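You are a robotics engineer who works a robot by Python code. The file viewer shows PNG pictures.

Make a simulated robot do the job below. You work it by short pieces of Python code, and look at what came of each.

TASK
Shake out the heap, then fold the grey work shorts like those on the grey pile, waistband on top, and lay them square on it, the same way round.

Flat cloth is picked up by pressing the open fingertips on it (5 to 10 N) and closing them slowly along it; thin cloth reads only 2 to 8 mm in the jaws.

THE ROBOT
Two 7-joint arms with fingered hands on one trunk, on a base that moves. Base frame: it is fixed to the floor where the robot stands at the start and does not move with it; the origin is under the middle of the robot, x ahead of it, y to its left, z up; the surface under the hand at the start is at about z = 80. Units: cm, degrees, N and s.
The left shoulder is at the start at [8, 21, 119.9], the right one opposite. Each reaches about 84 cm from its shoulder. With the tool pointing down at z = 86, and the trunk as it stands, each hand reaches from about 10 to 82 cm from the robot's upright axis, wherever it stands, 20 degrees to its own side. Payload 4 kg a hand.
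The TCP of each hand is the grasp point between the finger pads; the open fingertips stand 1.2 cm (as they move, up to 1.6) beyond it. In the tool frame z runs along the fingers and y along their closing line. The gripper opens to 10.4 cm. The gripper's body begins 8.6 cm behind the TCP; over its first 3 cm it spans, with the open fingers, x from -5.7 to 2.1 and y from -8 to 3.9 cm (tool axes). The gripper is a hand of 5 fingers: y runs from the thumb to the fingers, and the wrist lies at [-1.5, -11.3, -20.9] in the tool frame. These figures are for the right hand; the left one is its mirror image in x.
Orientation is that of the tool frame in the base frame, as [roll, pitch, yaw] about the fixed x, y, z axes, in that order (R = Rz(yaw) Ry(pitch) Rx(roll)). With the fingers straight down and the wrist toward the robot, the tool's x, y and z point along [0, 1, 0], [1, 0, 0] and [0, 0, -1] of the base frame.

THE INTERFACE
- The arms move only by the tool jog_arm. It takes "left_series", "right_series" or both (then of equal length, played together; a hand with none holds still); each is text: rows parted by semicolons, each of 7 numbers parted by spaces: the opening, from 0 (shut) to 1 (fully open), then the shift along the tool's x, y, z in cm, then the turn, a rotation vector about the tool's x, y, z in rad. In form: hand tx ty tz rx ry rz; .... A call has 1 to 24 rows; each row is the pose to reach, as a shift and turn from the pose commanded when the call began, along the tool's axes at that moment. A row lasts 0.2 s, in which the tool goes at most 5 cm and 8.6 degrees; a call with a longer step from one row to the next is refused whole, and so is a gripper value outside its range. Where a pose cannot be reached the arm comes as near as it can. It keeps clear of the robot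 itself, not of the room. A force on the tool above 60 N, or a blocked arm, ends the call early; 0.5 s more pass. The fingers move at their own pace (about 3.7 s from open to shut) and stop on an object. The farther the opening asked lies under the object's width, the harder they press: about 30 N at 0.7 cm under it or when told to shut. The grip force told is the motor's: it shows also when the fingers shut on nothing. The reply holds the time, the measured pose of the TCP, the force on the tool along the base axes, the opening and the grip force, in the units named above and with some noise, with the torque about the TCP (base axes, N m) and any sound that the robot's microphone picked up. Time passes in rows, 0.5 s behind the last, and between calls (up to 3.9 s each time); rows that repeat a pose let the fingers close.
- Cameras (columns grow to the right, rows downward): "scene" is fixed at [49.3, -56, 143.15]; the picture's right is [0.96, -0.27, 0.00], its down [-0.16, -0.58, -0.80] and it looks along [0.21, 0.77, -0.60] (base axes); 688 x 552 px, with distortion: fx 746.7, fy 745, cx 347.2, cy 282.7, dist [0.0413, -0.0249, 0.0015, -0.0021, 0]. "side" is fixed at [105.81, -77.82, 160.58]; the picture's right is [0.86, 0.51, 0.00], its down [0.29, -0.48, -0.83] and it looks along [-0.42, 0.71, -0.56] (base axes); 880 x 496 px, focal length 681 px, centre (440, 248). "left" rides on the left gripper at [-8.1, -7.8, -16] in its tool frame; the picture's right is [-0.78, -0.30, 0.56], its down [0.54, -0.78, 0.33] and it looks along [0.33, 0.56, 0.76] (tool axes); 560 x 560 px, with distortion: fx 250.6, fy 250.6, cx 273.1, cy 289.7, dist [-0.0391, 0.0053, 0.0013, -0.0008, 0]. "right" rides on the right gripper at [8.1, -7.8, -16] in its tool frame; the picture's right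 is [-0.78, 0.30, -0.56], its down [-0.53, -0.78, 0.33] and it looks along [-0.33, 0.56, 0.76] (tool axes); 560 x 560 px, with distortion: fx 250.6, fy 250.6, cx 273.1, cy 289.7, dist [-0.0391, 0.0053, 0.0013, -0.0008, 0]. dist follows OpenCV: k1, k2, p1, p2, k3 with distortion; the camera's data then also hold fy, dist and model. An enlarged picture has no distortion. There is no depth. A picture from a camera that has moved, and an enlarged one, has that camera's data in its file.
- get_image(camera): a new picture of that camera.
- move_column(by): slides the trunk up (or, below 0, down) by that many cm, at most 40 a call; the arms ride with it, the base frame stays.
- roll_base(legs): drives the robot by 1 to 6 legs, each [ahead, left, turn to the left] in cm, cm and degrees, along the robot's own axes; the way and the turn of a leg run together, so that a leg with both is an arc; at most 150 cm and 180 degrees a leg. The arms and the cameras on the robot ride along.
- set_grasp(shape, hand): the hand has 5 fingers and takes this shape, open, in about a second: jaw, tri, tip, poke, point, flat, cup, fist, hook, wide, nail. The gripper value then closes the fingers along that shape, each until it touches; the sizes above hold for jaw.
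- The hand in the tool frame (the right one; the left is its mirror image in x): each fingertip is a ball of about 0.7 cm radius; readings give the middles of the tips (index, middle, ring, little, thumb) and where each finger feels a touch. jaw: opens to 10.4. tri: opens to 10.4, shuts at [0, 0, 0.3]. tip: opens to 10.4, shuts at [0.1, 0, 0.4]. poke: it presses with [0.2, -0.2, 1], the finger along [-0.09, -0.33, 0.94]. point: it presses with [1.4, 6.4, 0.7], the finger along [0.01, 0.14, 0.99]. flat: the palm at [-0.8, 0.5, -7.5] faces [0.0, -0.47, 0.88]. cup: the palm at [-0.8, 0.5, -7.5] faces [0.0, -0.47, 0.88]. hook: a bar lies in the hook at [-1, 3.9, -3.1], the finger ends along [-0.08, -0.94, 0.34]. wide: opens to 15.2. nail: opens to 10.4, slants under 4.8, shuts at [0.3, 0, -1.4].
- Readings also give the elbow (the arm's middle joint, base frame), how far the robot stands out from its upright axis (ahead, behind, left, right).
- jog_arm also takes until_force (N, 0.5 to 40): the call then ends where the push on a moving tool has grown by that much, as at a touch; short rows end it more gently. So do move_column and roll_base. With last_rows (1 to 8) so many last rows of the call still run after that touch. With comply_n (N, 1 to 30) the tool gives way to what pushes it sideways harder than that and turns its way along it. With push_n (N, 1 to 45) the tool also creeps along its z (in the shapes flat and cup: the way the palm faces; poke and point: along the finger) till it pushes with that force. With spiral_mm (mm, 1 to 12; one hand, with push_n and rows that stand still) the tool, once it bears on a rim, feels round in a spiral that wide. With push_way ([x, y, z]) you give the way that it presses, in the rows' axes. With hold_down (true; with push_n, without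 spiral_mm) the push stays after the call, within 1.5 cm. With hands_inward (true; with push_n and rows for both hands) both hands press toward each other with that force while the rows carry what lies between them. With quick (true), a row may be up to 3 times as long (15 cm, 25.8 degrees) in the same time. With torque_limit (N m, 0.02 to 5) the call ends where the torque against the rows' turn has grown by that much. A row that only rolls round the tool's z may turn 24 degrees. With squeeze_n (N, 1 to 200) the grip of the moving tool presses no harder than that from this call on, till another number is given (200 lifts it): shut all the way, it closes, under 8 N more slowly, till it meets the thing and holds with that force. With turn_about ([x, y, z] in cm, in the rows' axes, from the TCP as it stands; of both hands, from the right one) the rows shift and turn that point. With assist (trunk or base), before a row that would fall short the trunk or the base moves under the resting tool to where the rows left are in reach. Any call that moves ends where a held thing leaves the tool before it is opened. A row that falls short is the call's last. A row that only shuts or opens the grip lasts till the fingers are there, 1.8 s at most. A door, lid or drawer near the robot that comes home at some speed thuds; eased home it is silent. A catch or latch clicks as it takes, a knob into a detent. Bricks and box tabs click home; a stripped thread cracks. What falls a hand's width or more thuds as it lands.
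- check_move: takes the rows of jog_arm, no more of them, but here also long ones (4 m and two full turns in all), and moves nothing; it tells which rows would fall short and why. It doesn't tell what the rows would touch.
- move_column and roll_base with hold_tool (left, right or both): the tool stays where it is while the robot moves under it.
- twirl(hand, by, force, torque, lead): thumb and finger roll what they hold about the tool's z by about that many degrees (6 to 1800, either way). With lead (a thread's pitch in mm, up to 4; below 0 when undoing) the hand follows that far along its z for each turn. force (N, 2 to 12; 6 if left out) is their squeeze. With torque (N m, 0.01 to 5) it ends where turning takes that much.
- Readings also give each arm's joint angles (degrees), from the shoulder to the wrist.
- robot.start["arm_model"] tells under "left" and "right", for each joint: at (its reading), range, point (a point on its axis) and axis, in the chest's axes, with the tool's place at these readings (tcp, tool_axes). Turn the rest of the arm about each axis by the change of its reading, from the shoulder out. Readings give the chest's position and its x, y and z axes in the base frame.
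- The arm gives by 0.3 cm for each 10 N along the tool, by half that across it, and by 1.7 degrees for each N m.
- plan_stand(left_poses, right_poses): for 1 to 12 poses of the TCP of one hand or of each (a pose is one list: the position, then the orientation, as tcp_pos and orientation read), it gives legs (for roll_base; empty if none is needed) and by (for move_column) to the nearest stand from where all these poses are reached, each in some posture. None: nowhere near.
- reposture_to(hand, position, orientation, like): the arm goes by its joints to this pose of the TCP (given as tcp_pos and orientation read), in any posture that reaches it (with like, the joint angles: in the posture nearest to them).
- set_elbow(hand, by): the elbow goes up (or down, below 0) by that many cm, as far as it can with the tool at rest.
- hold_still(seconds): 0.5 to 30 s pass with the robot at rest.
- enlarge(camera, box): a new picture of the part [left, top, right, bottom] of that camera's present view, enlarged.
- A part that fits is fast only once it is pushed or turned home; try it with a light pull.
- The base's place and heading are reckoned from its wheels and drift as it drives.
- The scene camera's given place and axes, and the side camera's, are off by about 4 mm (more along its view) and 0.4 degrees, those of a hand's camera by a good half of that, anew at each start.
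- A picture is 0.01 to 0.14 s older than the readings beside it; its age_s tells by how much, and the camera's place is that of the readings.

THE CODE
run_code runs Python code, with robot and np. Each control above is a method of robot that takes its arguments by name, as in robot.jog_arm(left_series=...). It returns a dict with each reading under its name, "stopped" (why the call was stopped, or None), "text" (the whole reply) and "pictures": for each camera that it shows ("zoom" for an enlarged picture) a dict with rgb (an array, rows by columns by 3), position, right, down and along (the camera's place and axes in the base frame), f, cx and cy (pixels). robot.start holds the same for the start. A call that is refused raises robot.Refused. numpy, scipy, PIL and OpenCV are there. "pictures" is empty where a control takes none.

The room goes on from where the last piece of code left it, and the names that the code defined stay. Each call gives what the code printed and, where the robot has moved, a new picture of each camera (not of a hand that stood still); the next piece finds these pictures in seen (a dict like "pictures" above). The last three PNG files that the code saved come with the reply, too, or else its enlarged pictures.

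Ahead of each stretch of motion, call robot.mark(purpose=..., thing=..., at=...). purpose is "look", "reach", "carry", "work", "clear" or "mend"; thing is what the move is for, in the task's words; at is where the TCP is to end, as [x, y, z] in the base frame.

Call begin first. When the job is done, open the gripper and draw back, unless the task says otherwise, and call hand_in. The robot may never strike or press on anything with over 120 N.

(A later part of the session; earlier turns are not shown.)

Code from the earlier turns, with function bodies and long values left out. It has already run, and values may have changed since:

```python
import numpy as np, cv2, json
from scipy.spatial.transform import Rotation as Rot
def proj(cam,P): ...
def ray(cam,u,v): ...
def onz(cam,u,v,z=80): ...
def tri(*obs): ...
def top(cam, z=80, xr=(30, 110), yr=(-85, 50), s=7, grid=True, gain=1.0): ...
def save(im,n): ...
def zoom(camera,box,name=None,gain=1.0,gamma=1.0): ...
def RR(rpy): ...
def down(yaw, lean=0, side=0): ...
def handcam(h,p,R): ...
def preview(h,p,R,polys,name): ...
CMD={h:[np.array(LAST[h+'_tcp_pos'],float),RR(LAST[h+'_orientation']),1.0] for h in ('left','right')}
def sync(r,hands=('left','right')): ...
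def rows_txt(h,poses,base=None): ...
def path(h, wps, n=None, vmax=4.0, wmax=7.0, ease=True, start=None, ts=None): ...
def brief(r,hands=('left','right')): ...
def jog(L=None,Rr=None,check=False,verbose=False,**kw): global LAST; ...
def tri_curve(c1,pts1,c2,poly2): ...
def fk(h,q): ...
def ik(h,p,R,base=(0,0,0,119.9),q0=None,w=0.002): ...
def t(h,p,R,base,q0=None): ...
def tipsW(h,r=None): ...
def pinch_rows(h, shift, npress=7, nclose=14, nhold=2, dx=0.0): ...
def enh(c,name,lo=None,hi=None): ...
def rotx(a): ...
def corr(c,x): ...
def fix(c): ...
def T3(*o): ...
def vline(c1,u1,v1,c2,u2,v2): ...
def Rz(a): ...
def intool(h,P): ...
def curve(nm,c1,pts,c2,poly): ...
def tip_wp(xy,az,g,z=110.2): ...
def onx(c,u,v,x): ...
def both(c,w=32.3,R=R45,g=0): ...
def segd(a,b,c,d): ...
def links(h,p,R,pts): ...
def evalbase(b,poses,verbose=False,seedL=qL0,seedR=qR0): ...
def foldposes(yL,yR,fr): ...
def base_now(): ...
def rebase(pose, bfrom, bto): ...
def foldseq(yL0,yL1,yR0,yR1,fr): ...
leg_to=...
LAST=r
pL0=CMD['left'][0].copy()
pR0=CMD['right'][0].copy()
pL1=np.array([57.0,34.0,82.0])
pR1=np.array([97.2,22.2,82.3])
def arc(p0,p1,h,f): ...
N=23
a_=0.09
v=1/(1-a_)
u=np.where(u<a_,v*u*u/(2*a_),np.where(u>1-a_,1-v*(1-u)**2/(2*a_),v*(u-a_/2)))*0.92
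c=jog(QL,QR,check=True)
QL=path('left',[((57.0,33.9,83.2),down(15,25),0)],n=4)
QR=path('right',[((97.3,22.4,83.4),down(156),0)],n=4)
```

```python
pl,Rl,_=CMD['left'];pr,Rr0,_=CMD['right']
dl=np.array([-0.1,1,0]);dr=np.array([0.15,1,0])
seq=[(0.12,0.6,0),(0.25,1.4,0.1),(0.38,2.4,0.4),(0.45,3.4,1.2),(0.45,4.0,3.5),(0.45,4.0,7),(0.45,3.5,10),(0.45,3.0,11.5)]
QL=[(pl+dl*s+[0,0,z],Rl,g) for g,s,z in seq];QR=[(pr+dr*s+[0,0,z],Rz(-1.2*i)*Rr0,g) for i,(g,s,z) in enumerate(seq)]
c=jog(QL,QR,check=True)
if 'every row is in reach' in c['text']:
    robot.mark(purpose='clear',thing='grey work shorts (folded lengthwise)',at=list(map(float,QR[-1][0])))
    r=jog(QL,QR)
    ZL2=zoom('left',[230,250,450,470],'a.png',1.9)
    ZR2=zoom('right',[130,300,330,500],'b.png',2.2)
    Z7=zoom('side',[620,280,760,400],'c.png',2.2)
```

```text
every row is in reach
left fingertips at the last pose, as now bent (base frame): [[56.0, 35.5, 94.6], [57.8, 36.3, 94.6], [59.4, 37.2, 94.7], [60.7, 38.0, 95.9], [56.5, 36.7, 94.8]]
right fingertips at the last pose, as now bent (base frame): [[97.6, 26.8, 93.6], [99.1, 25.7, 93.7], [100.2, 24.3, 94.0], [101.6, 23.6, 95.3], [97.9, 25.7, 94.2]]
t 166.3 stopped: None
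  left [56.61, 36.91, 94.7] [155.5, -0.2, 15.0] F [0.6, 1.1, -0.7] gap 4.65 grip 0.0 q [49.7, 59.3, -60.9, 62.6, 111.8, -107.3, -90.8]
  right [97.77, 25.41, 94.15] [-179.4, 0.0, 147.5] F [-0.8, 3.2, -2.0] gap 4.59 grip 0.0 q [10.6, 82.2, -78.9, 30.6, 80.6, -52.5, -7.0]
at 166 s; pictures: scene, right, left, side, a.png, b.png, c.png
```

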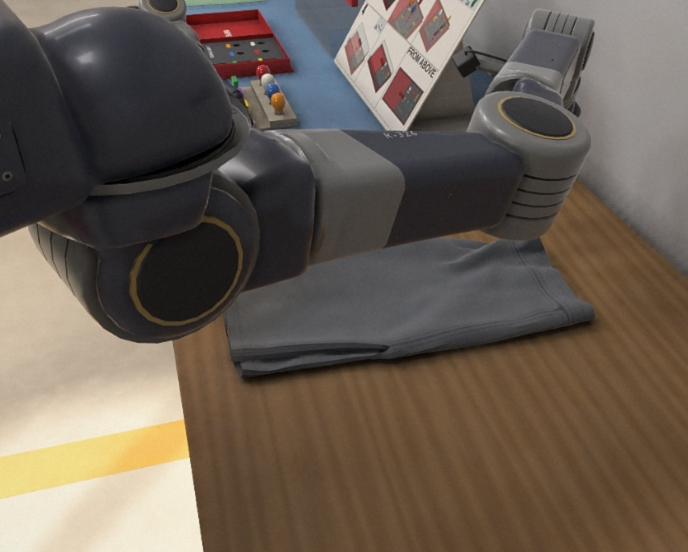

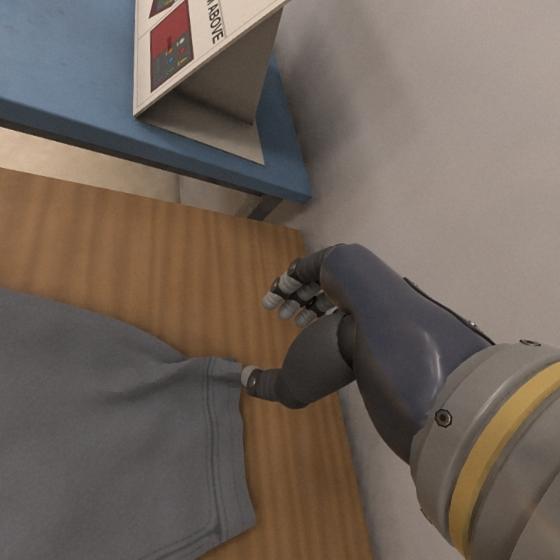

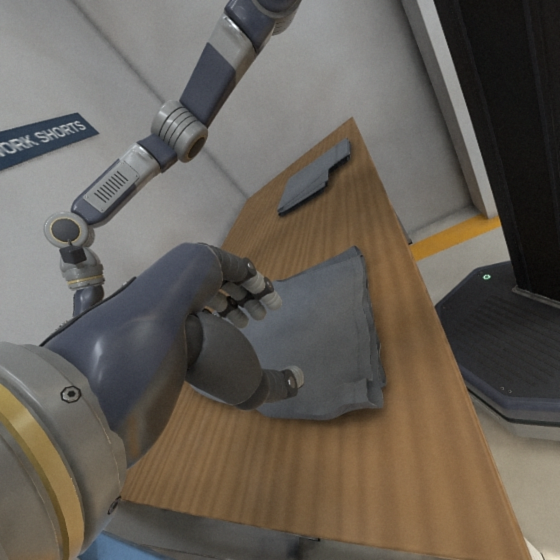

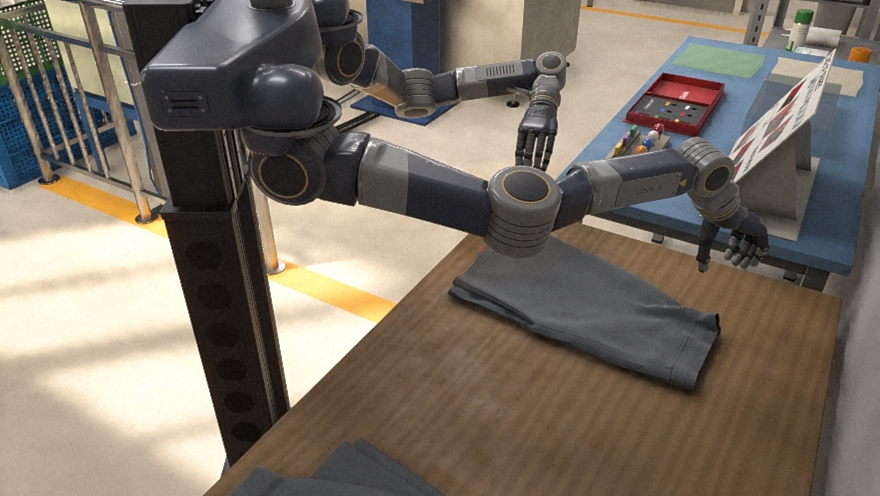

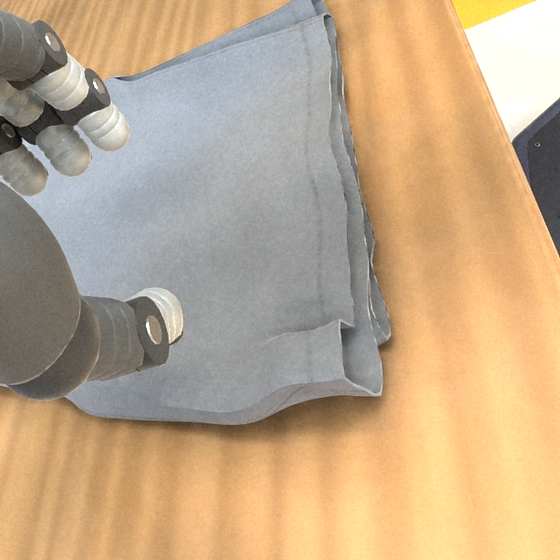

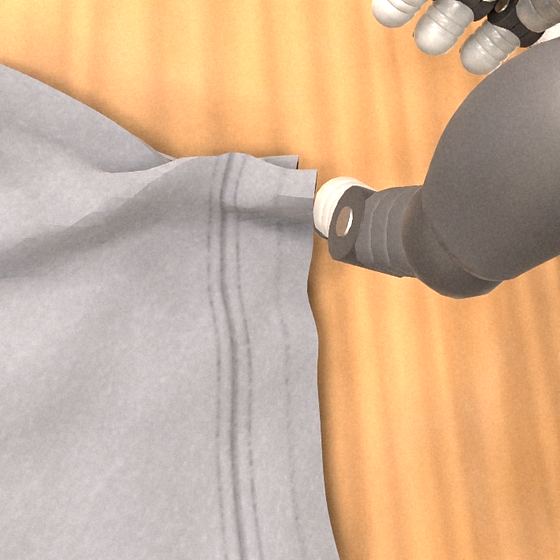

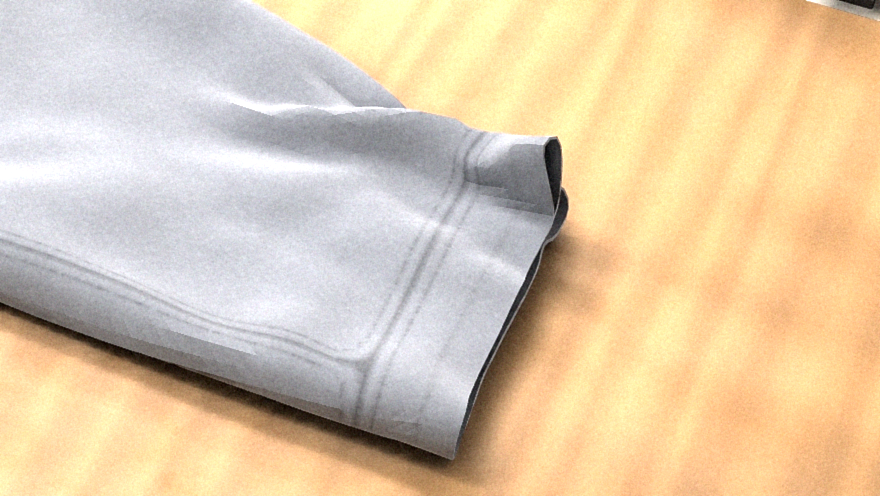

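```python
Rr_=seen['right']
print('waist fold corner',T3((Rr_,255,524),(seen['side'],695,390),(seen['scene'],594,317)))
print('top corner',T3((ZR2,316,170),(Z7,555,137)),'bottom corner',T3((ZR2,298,156),(Z7,565,192)))
print('top hem corner',onz(ZL2,381,394,81).round(1),'bottom',onz(ZL2,391,337,81).round(1),'inner',onz(ZL2,328,14,82).round(1))
RLw=down(72,0,8);RRw=down(108,0,-8)
print(RLw.apply([0,0,1]),RRw.apply([0,0,1]))
robot.mark(purpose='reach',thing='waistband of the grey work shorts',at=[99.6,9.8,88])
r=robot.roll_base(legs=[leg_to((26.5,14.5,0))]); LAST=r
sync(r); brief(r); print(r['robot x, y, heading'],r['chest position'])
```

```text
waist fold corner (array([100.55,   7.58,  81.57]), [0.28, 0.01, 0.28])
top corner (array([99.79, 23.95, 85.17]), [0.09, 0.09]) bottom corner (array([100.68,  24.76,  81.96]), [0.06, 0.06])
top hem corner [54.3 37.2 81. ] bottom [53.5 35.  81. ] inner [53.8 13.7 82. ]
[ 0.04300685  0.13236148 -0.99026807] [ 0.04300685 -0.13236148 -0.99026807]
t 168.7 stopped: None
  left [71.96, 36.04, 94.62] [155.3, -0.2, -17.6] F [0.0, -0.9, 0.8] gap 4.65 grip 0.1 q [49.7, 59.2, -60.8, 62.5, 111.8, -107.4, -90.9]
  right [100.45, 4.27, 94.1] [-179.3, 0.0, 115.0] F [0.3, 0.0, -0.7] gap 4.59 grip 0.1 q [10.5, 82.2, -78.8, 30.5, 80.7, -52.5, -7.2]
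[26.3, 14.61, -0.1] [26.58, 14.84, 119.97]
at 169 s; pictures: scene, right, left, side
```

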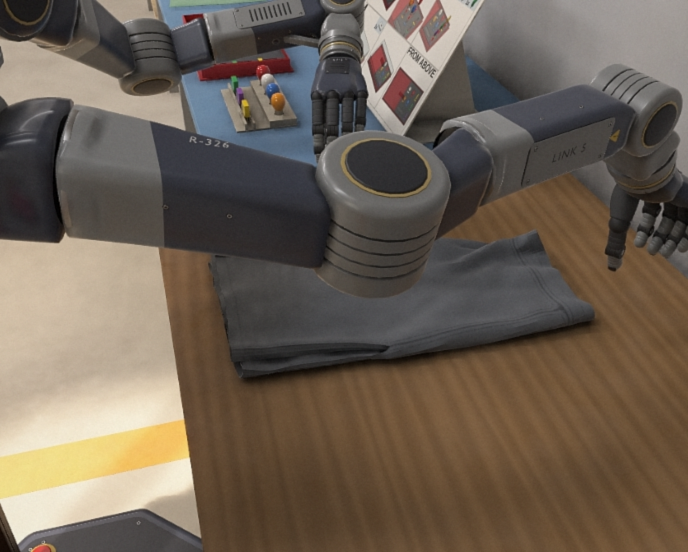

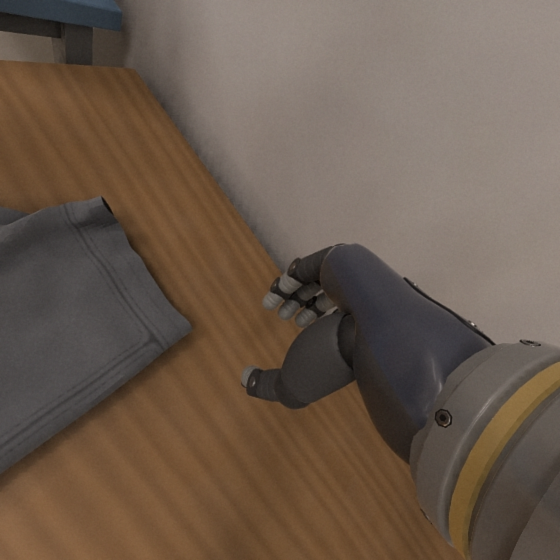

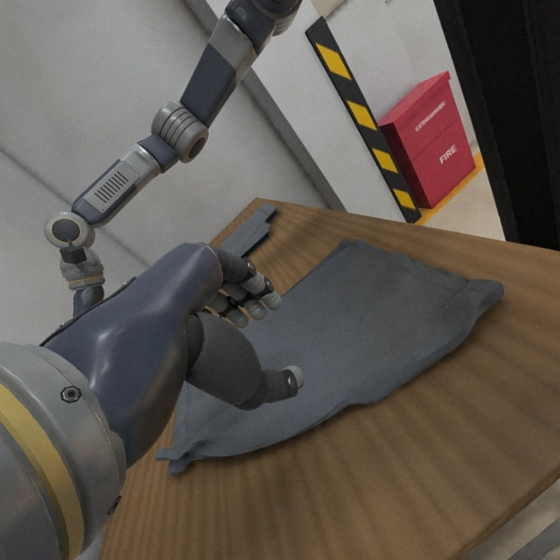

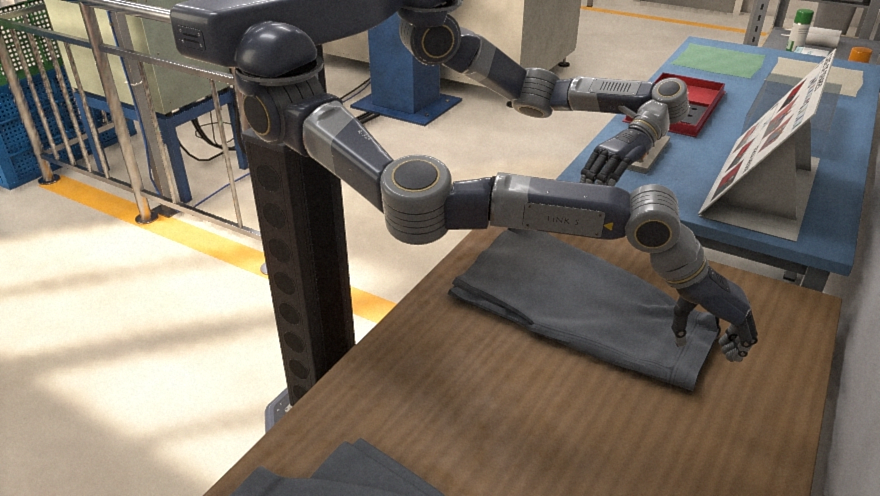

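```python
RLw=down(68,0,-10);RRw=down(112,0,10)
print(T3((seen['right'],191,326),(seen['side'],695,390)),onz(seen['right'],191,326,81.6))
QL=path('left',[((99.9,20.5,88.5),RLw,0.48)],n=16)
QR=path('right',[((99.9,9.0,88.0),RRw,0.48)],n=16)
print(handcam('left',QL[-1][0],RLw)['position'],handcam('right',QR[-1][0],RRw)['position'])
c=jog(QL[3::4]+[((99.9,21.5,81.2),RLw,.48)],QR[3::4]+[((99.9,10.8,81.2),RRw,.48)],check=True)
if 'every row is in reach' in c['text']:
    r=jog(QL,QR)
    Z7=zoom('side',[630,280,770,410],'c.png',2.2)
```

```text
(array([100.69,   8.22,  81.11]), [0.2, 0.2]) [100.70638935   8.29109927  81.6       ]
[ 90.68618743  18.65521376 105.56190264] [ 90.70144053  10.81116695 105.26087999]
right hand would fall short: row 5 (row 5: joint 4 at its end (1 is at the shoulder); short by 0.9 cm and 0.0 degrees; the last pose is in reach with the trunk moved by -5.0 cm; with assist the robot looks for a place from which the rows are in reach)
left fingertips at the last pose, as now bent (base frame): [[102.4, 19.7, 80.9], [103.0, 21.3, 80.6], [103.8, 22.9, 80.7], [104.6, 24.3, 81.7], [96.9, 22.6, 80.9]]
right fingertips at the last pose, as now bent (base frame): [[102.4, 12.5, 80.9], [103.0, 10.9, 80.6], [103.7, 9.5, 80.6], [104.6, 7.9, 81.7], [96.9, 9.6, 80.9]]
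at 169 s; pictures: scene, side
```

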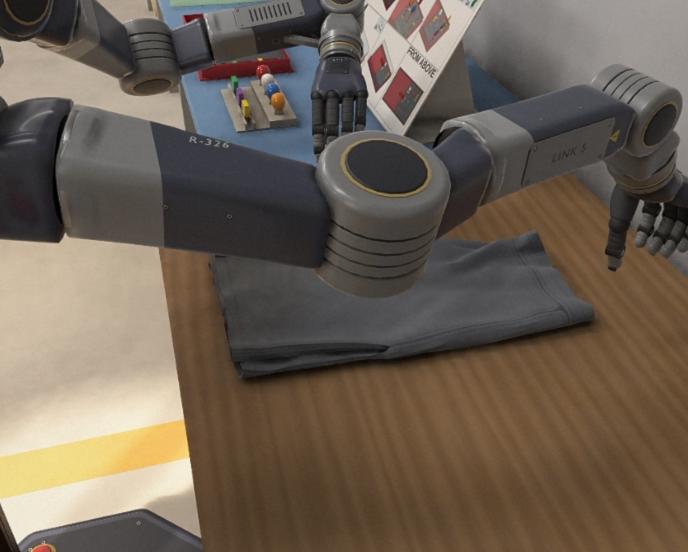

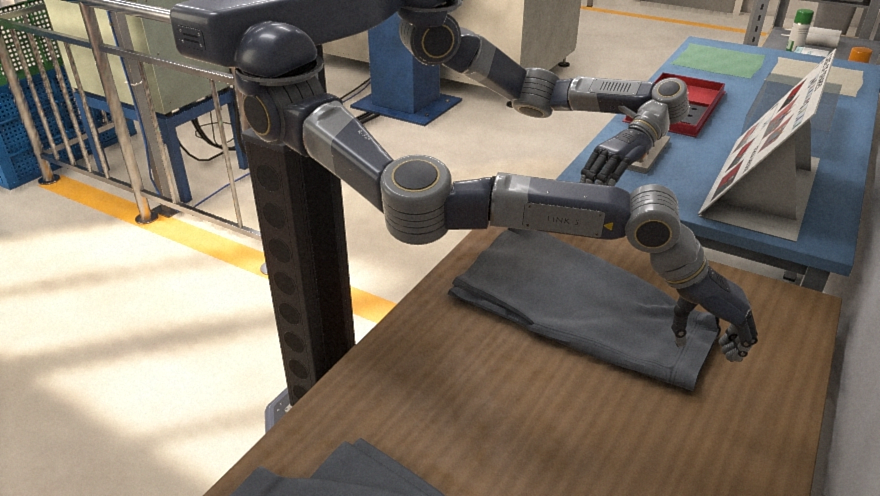

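```python
QL=path('left',[((100,21.0,95.5),RLw,0.48)],n=16)
QR=path('right',[((100,9.8,95),RRw,0.48)],n=16)
c=jog(QL,QR,check=True)
if 'every row is in reach' in c['text']:
    r=jog(QL,QR)
    r=robot.move_column(by=-7);LAST=r;sync(r);brief(r)
    Z7=zoom('side',[630,280,770,410],'c.png',2.2)
    ZL2=zoom('left',[220,260,440,480],'a.png',1.9)
    ZR2=zoom('right',[110,230,330,450],'b.png',2.2)
```

```text
every row is in reach
left fingertips at the last pose, as now bent (base frame): [[102.5, 19.2, 95.2], [103.1, 20.8, 94.9], [103.9, 22.3, 95.0], [104.6, 23.7, 96.0], [97.0, 22.1, 95.2]]
right fingertips at the last pose, as now bent (base frame): [[102.5, 11.5, 94.7], [103.1, 9.9, 94.4], [103.8, 8.5, 94.4], [104.7, 6.9, 95.4], [97.0, 8.6, 94.7]]
t 172.9 stopped: None
  left [99.95, 20.91, 95.45] [179.9, 9.9, 68.0] F [0.4, -0.3, 1.2] gap 4.92 grip 0.1 q [7.8, 80.8, -70.0, 29.0, 79.7, -54.5, -3.0]
  right [100.01, 9.68, 94.99] [179.9, -9.9, 112.1] F [0.8, -0.1, -0.9] gap 4.92 grip 0.1 q [6.0, 81.7, -74.1, 27.2, 83.6, -52.8, -2.8]
t 174.4 stopped: None
  left [99.94, 20.9, 88.57] [179.8, 10.0, 68.0] F [0.5, -1.7, -0.3] gap 4.92 grip 0.1 q [7.8, 81.0, -70.6, 28.8, 80.5, -54.3, -3.1]
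  right [99.98, 9.72, 88.09] [179.9, -9.9, 112.1] F [1.4, 0.0, -1.7] gap 4.92 grip 0.0 q [6.0, 81.8, -74.7, 27.1, 84.2, -52.6, -2.8]
at 174 s; pictures: scene, right, left, side, c.png, a.png, b.png
```

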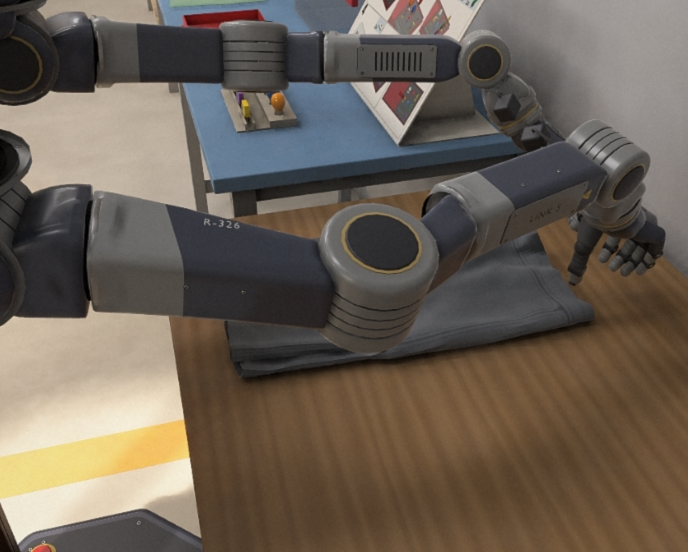

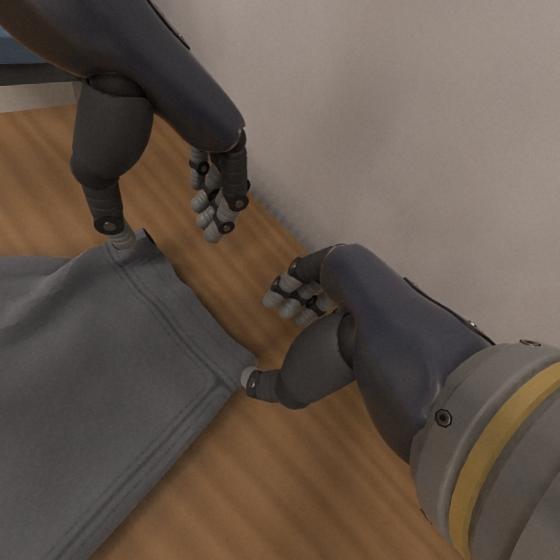

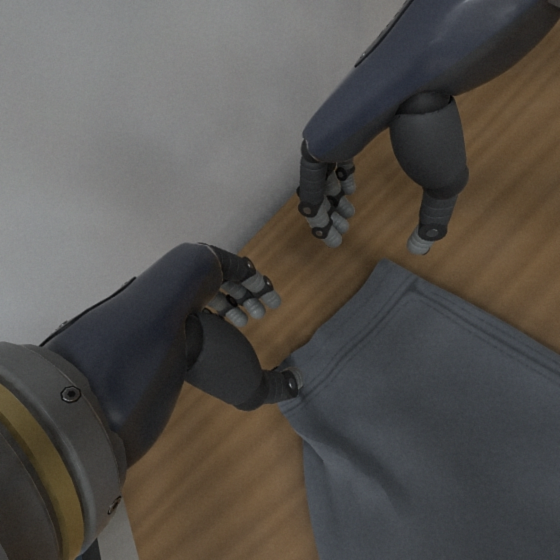

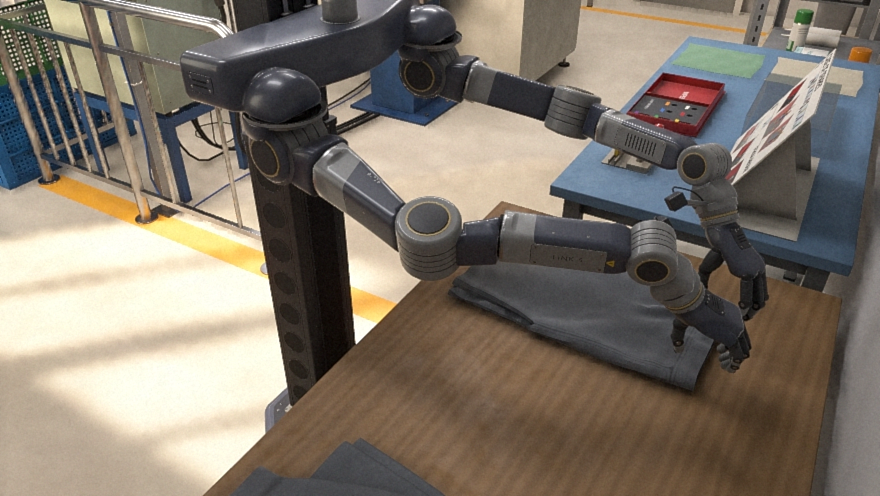

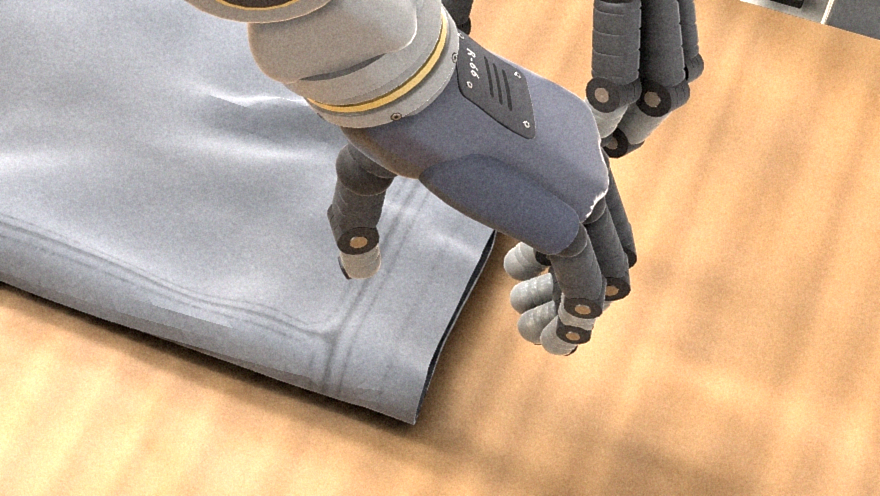

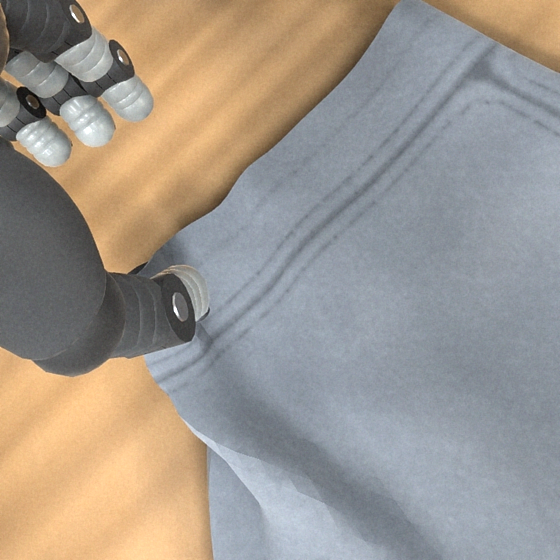

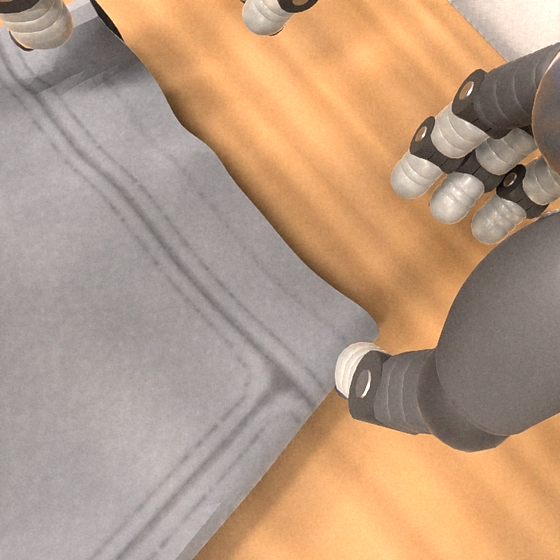

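```python
A,e=T3((seen['left'],383,259),(ZR2,378,335));print('fold corner',A,e)
print('junction',T3((ZL2,483,70),(ZR2,278,378)),'edge mid',T3((ZL2,235,183),(ZR2,188,130)))
print('top left corner',onz(seen['right'],143,229,85.1).round(1))
```

```text
fold corner [101.21   7.69  80.27] [0.14, 0.14]
junction (array([96.4 ,  9.66, 82.52]), [0.02, 0.02]) edge mid (array([100.11,  18.75,  82.86]), [0.1, 0.1])
top left corner [99.7 23.9 85.1]
at 174 s; pictures: none, as the robot has not moved
```

```python
robot.mark(purpose='reach',thing='waistband of the grey work shorts',at=[98,10.3,81.3])
QL=path('left',[((99.7,21.0,85),RLw,0.48),((99.7,21.8,82.2),RLw,0.48)],n=5)
QR=path('right',[((99.8,10.3,85),RRw,0.48),((99.8,11.1,82.2),RRw,0.48)],n=5)
c=jog(QL+[((99.7,21.8,81),RLw,0.48)],QR+[((99.8,11.1,81),RRw,0.48)],check=True)
if 'every row is in reach' in c['text']:
    r=jog(QL,QR)
    r=jog([tuple(CMD['left'])]*5,[tuple(CMD['right'])]*5,push_n=8)
    print(tipsW('left').round(2),tipsW('right').round(2),r.get('left_touch'),r.get('right_touch'))
    Z7=zoom('side',[650,300,770,410],'c.png',2.2)
    ZL2=zoom('left',[200,250,380,430],'a.png',1.9)
    ZR2=zoom('right',[170,240,350,420],'b.png',2.2)
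```

```text
every row is in reach
left fingertips at the last pose, as now bent (base frame): [[102.4, 20.0, 80.6], [103.0, 21.6, 80.3], [103.7, 23.2, 80.4], [104.6, 24.6, 81.4], [96.7, 23.0, 80.6]]
right fingertips at the last pose, as now bent (base frame): [[102.5, 13.0, 80.6], [103.1, 11.4, 80.3], [103.7, 9.9, 80.3], [104.6, 8.3, 81.3], [96.7, 10.0, 80.6]]
t 175.8 stopped: None
  left [99.7, 21.84, 82.08] [-179.6, 10.1, 68.0] F [0.4, -0.7, -0.6] gap 4.95 grip 0.1 q [6.6, 75.0, -68.7, 24.2, 80.0, -49.4, -8.9]
  right [99.83, 11.14, 82.11] [179.9, -9.9, 112.2] F [1.5, 0.6, -0.8] gap 4.92 grip 0.1 q [1.8, 76.4, -73.0, 21.2, 83.2, -46.9, -6.5]
t 177.2 stopped: None
  left [99.58, 21.74, 81.55] [-179.5, 10.0, 68.0] F [2.7, -0.4, 7.0] gap 4.98 grip 0.1 q [5.7, 74.7, -68.3, 22.6, 80.1, -48.9, -9.9]
  right [99.74, 11.31, 81.47] [-180.0, -9.9, 112.1] F [1.3, -1.0, 6.9] gap 5.01 grip 0.1 q [0.5, 75.9, -72.2, 18.9, 83.5, -46.3, -8.0]
[[102.3   19.93  81.23]
 [102.92  21.47  80.99]
 [103.58  23.11  81.  ]
 [104.52  24.53  82.06]
 [ 96.5   22.96  81.29]] [[102.55  13.18  81.24]
 [103.09  11.51  80.91]
 [103.73  10.09  80.9 ]
 [104.57   8.41  81.96]
 [ 96.64  10.12  81.2 ]] None None
at 177 s; pictures: scene, right, left, side, c.png, a.png, b.png
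```

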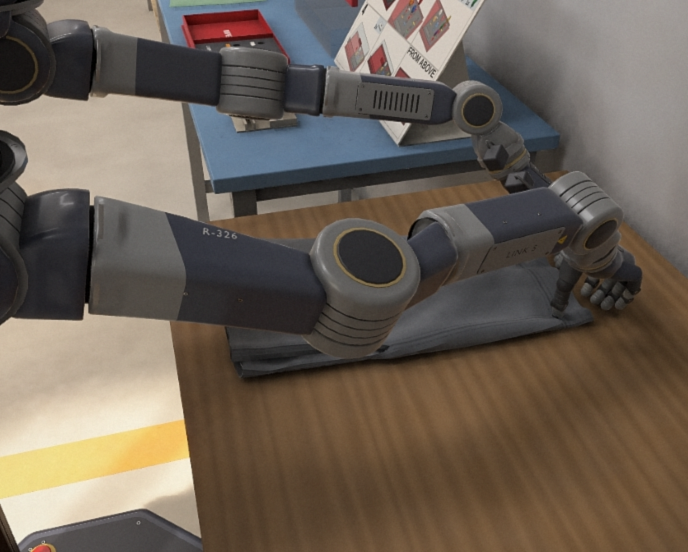

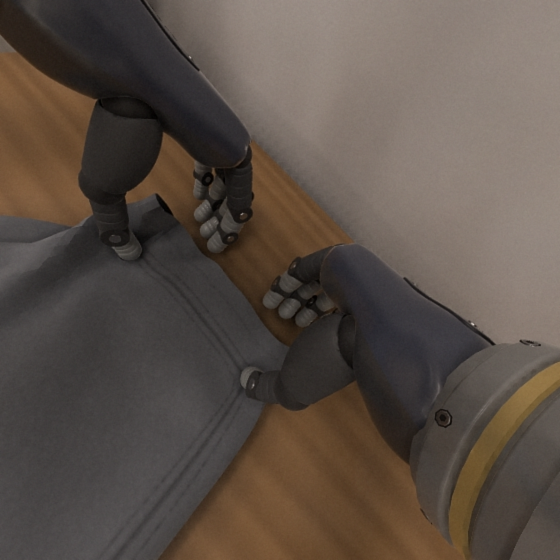

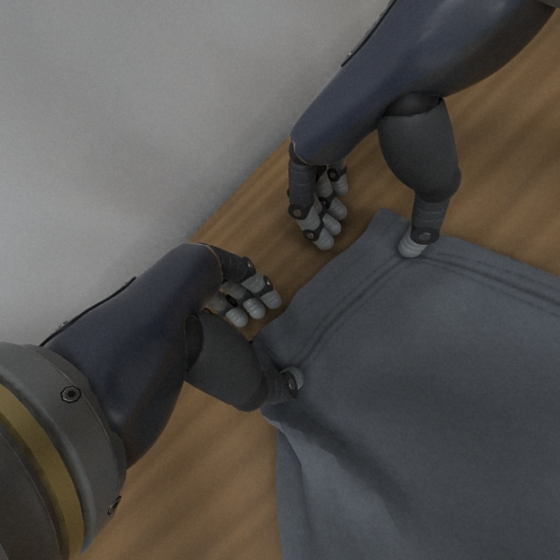

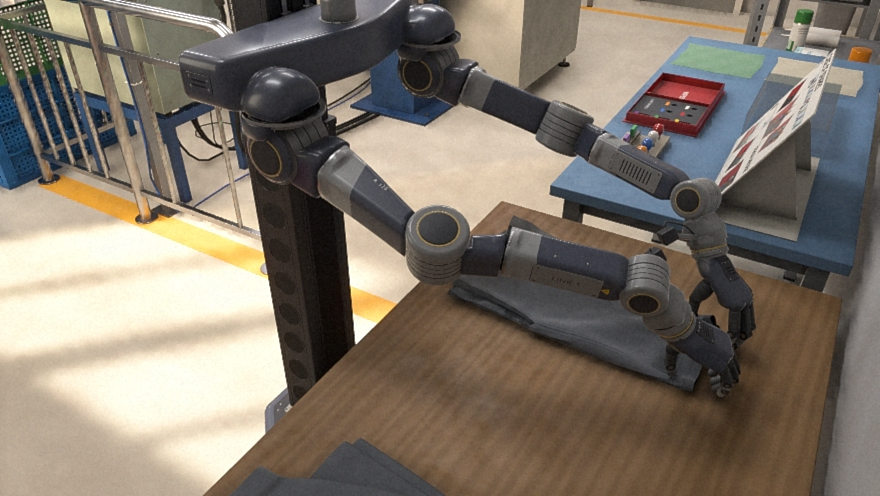

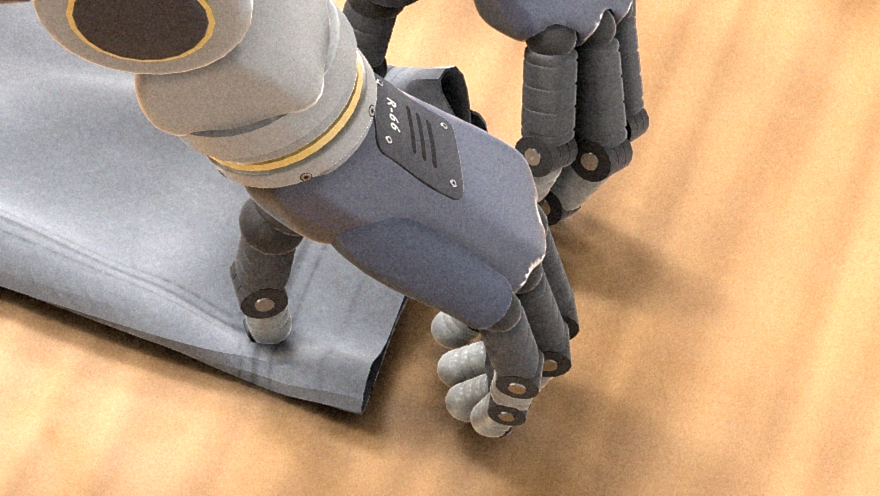

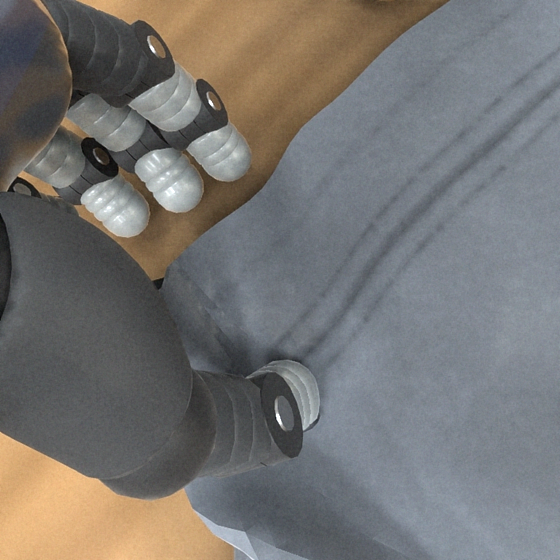

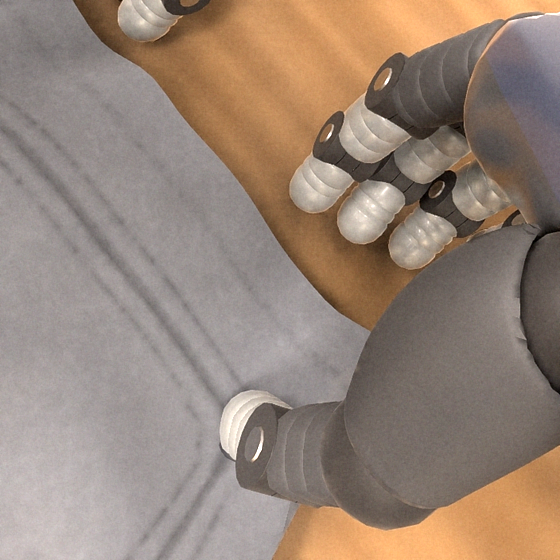

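```python
def scoop_rows(h,tilt=6,npress=3,nclose=14,nhold=3,slide=0.3):
    p,R,g=CMD[h]; yth=lambda g:0.8+5.2*g
    th=p+R.apply([0,-yth(g),0.3]); Q=[(p,R,g)]*npress
    d=R.apply([0,1,0]);d[2]=0
    for i in range(1,nclose+1):
        f=i/nclose; gi=g*(1-f); a=tilt*min(1,f/0.6)**0.8
        Ri=R*Rot.from_rotvec([np.radians(a),0,0])
        Q.append((th+d*slide*f-Ri.apply([0,-yth(gi),0.3]),Ri,gi))
    return Q+[Q[-1]]*nhold
QL=scoop_rows('left',5);QR=scoop_rows('right',5)
c=jog(QL,QR,check=True)
r=jog(QL,QR,push_n=8)
print(r['left_fingertips'],r['right_fingertips'],r.get('left_touch'),r.get('right_touch'))
Z7=zoom('side',[640,300,760,410],'c.png',2.2)
ZL2=zoom('left',[200,220,400,420],'a.png',1.9)
ZR2=zoom('right',[150,200,350,400],'b.png',2.2)
```

```text
every row is in reach
left fingertips at the last pose, as now bent (base frame): [[100.3, 20.7, 80.4], [100.9, 22.2, 80.1], [101.6, 23.8, 80.2], [102.5, 25.1, 81.2], [94.5, 23.7, 81.0]]
right fingertips at the last pose, as now bent (base frame): [[100.3, 12.4, 80.2], [100.9, 10.8, 79.9], [101.6, 9.3, 79.9], [102.5, 7.8, 80.9], [94.6, 9.3, 80.8]]
t 181.7 stopped: None
  left [97.61, 22.25, 81.34] [-175.5, 9.9, 67.7] F [2.8, -3.0, 8.0] gap 0.9 grip 30.4 q [7.6, 74.4, -69.3, 26.6, 78.5, -53.5, -7.2]
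  right [97.78, 10.89, 81.21] [-175.7, -10.4, 112.3] F [0.1, 3.2, 9.1] gap 0.27 grip 30.1 q [2.2, 75.8, -72.6, 22.3, 82.1, -51.2, -5.6]
[[-0.42, 1.49, 0.44], [1.03, 1.15, 0.26], [2.78, 0.85, -0.02], [4.3, 0.89, -1.19], [-0.23, 0.13, -0.18]] [[0.88, 1.01, 0.51], [-1.08, 0.65, 0.12], [-2.75, 0.39, -0.04], [-4.27, 0.6, -1.12], [0.17, 0.33, -0.1]] [None, [1.48, 1.0, 1.0], None, None, None] [None, None, [-3.17, 0.29, 0.76], None, None]
at 182 s; pictures: scene, right, left, side, c.png, a.png, b.png
```

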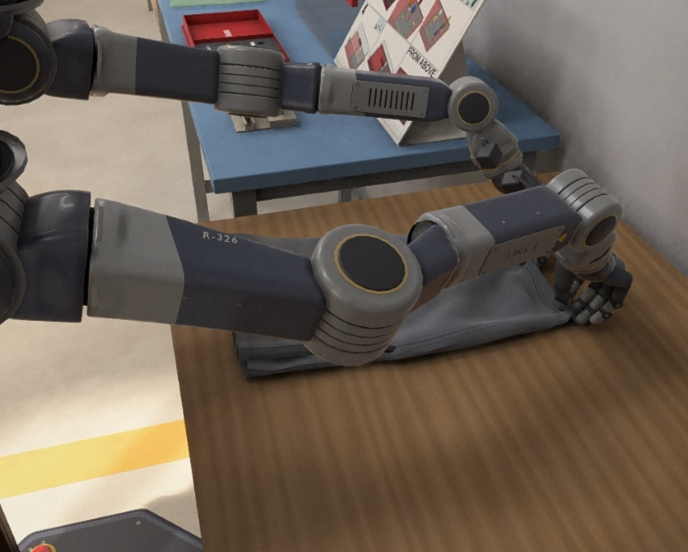

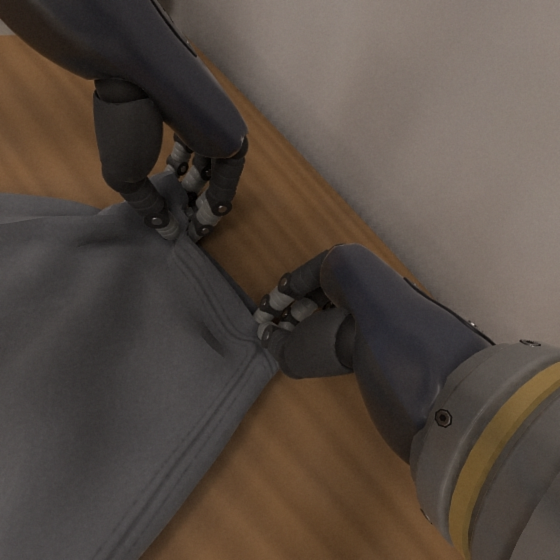

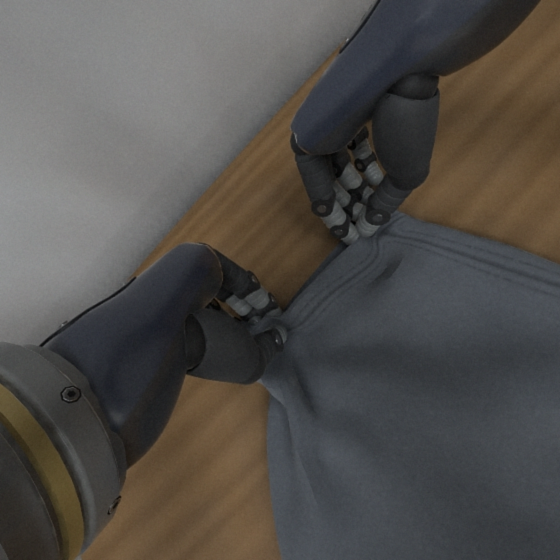

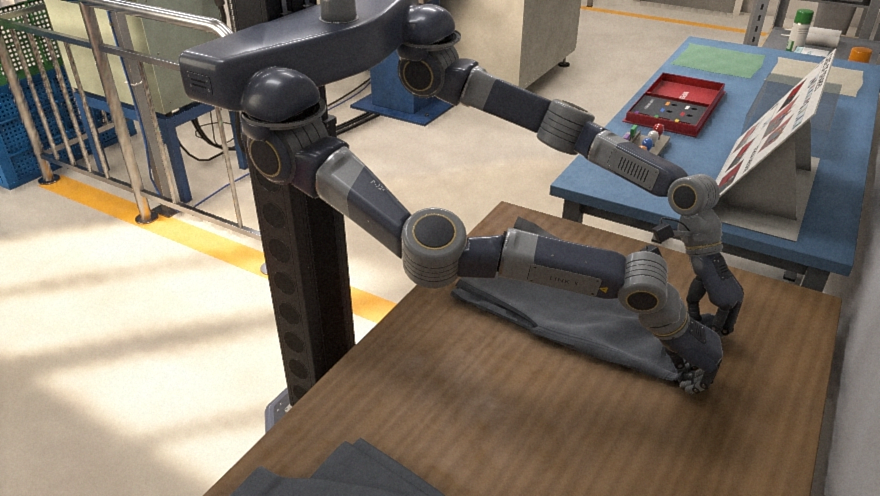

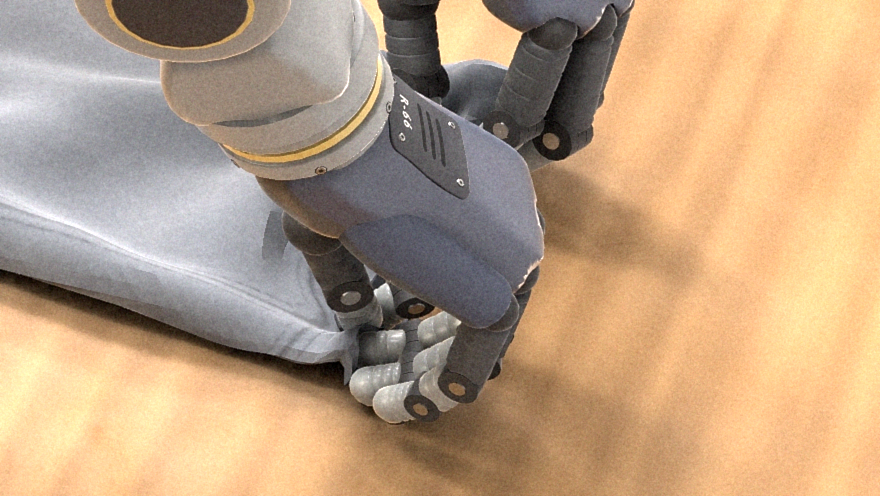

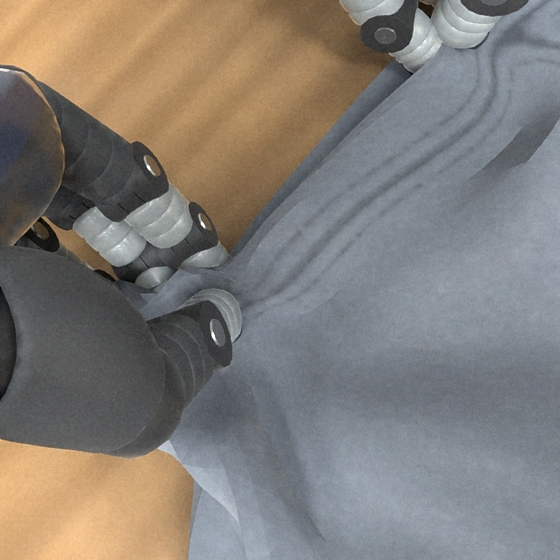

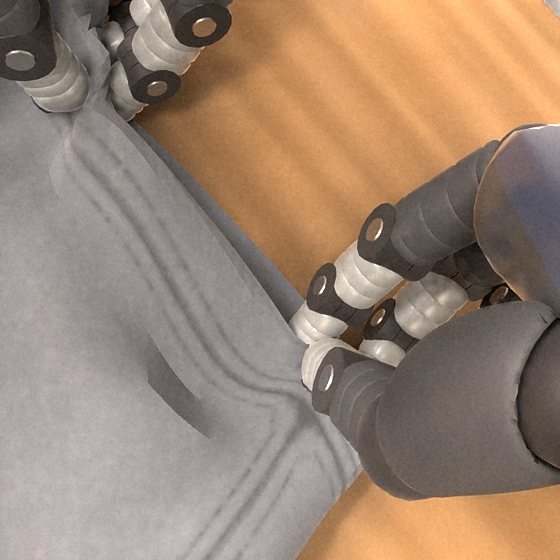

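```python
pl,Rl,_=CMD['left'];pr,Rr0,_=CMD['right']
robot.mark(purpose='work',thing='grey work shorts (fold the waistband over)',at=[47,10.9,83])
QL=path('left',[(pl+[-0.6,0,4],down(68,-2,-10),0),(pl+[-3,0,11],down(68,0,-10),0)],n=6)
QR=path('right',[(pr+[-0.6,0,4],down(112,-2,10),0),(pr+[-3,0,11],down(112,0,10),0)],n=6)
r=jog(QL,QR)
Z7=zoom('side',[600,250,770,410],'c.png',2.4)
ZL2=zoom('left',[200,200,460,460],'a.png',1.9)
Z8=zoom('scene',[450,200,650,350],'b.png',2.2)
```

```text
t 183.4 stopped: None
  left [94.59, 22.27, 91.7] [-178.9, 9.8, 68.2] F [0.5, -3.8, -0.9] gap 0.84 grip 30.0 q [19.8, 80.1, -70.7, 53.0, 73.7, -61.9, 10.7]
  right [94.72, 10.77, 91.49] [-179.3, -9.7, 111.6] F [2.6, 4.3, -2.0] gap 0.21 grip 29.9 q [15.6, 82.3, -75.7, 51.3, 75.3, -58.6, 15.3]
at 184 s; pictures: scene, right, left, side, c.png, a.png, b.png
```

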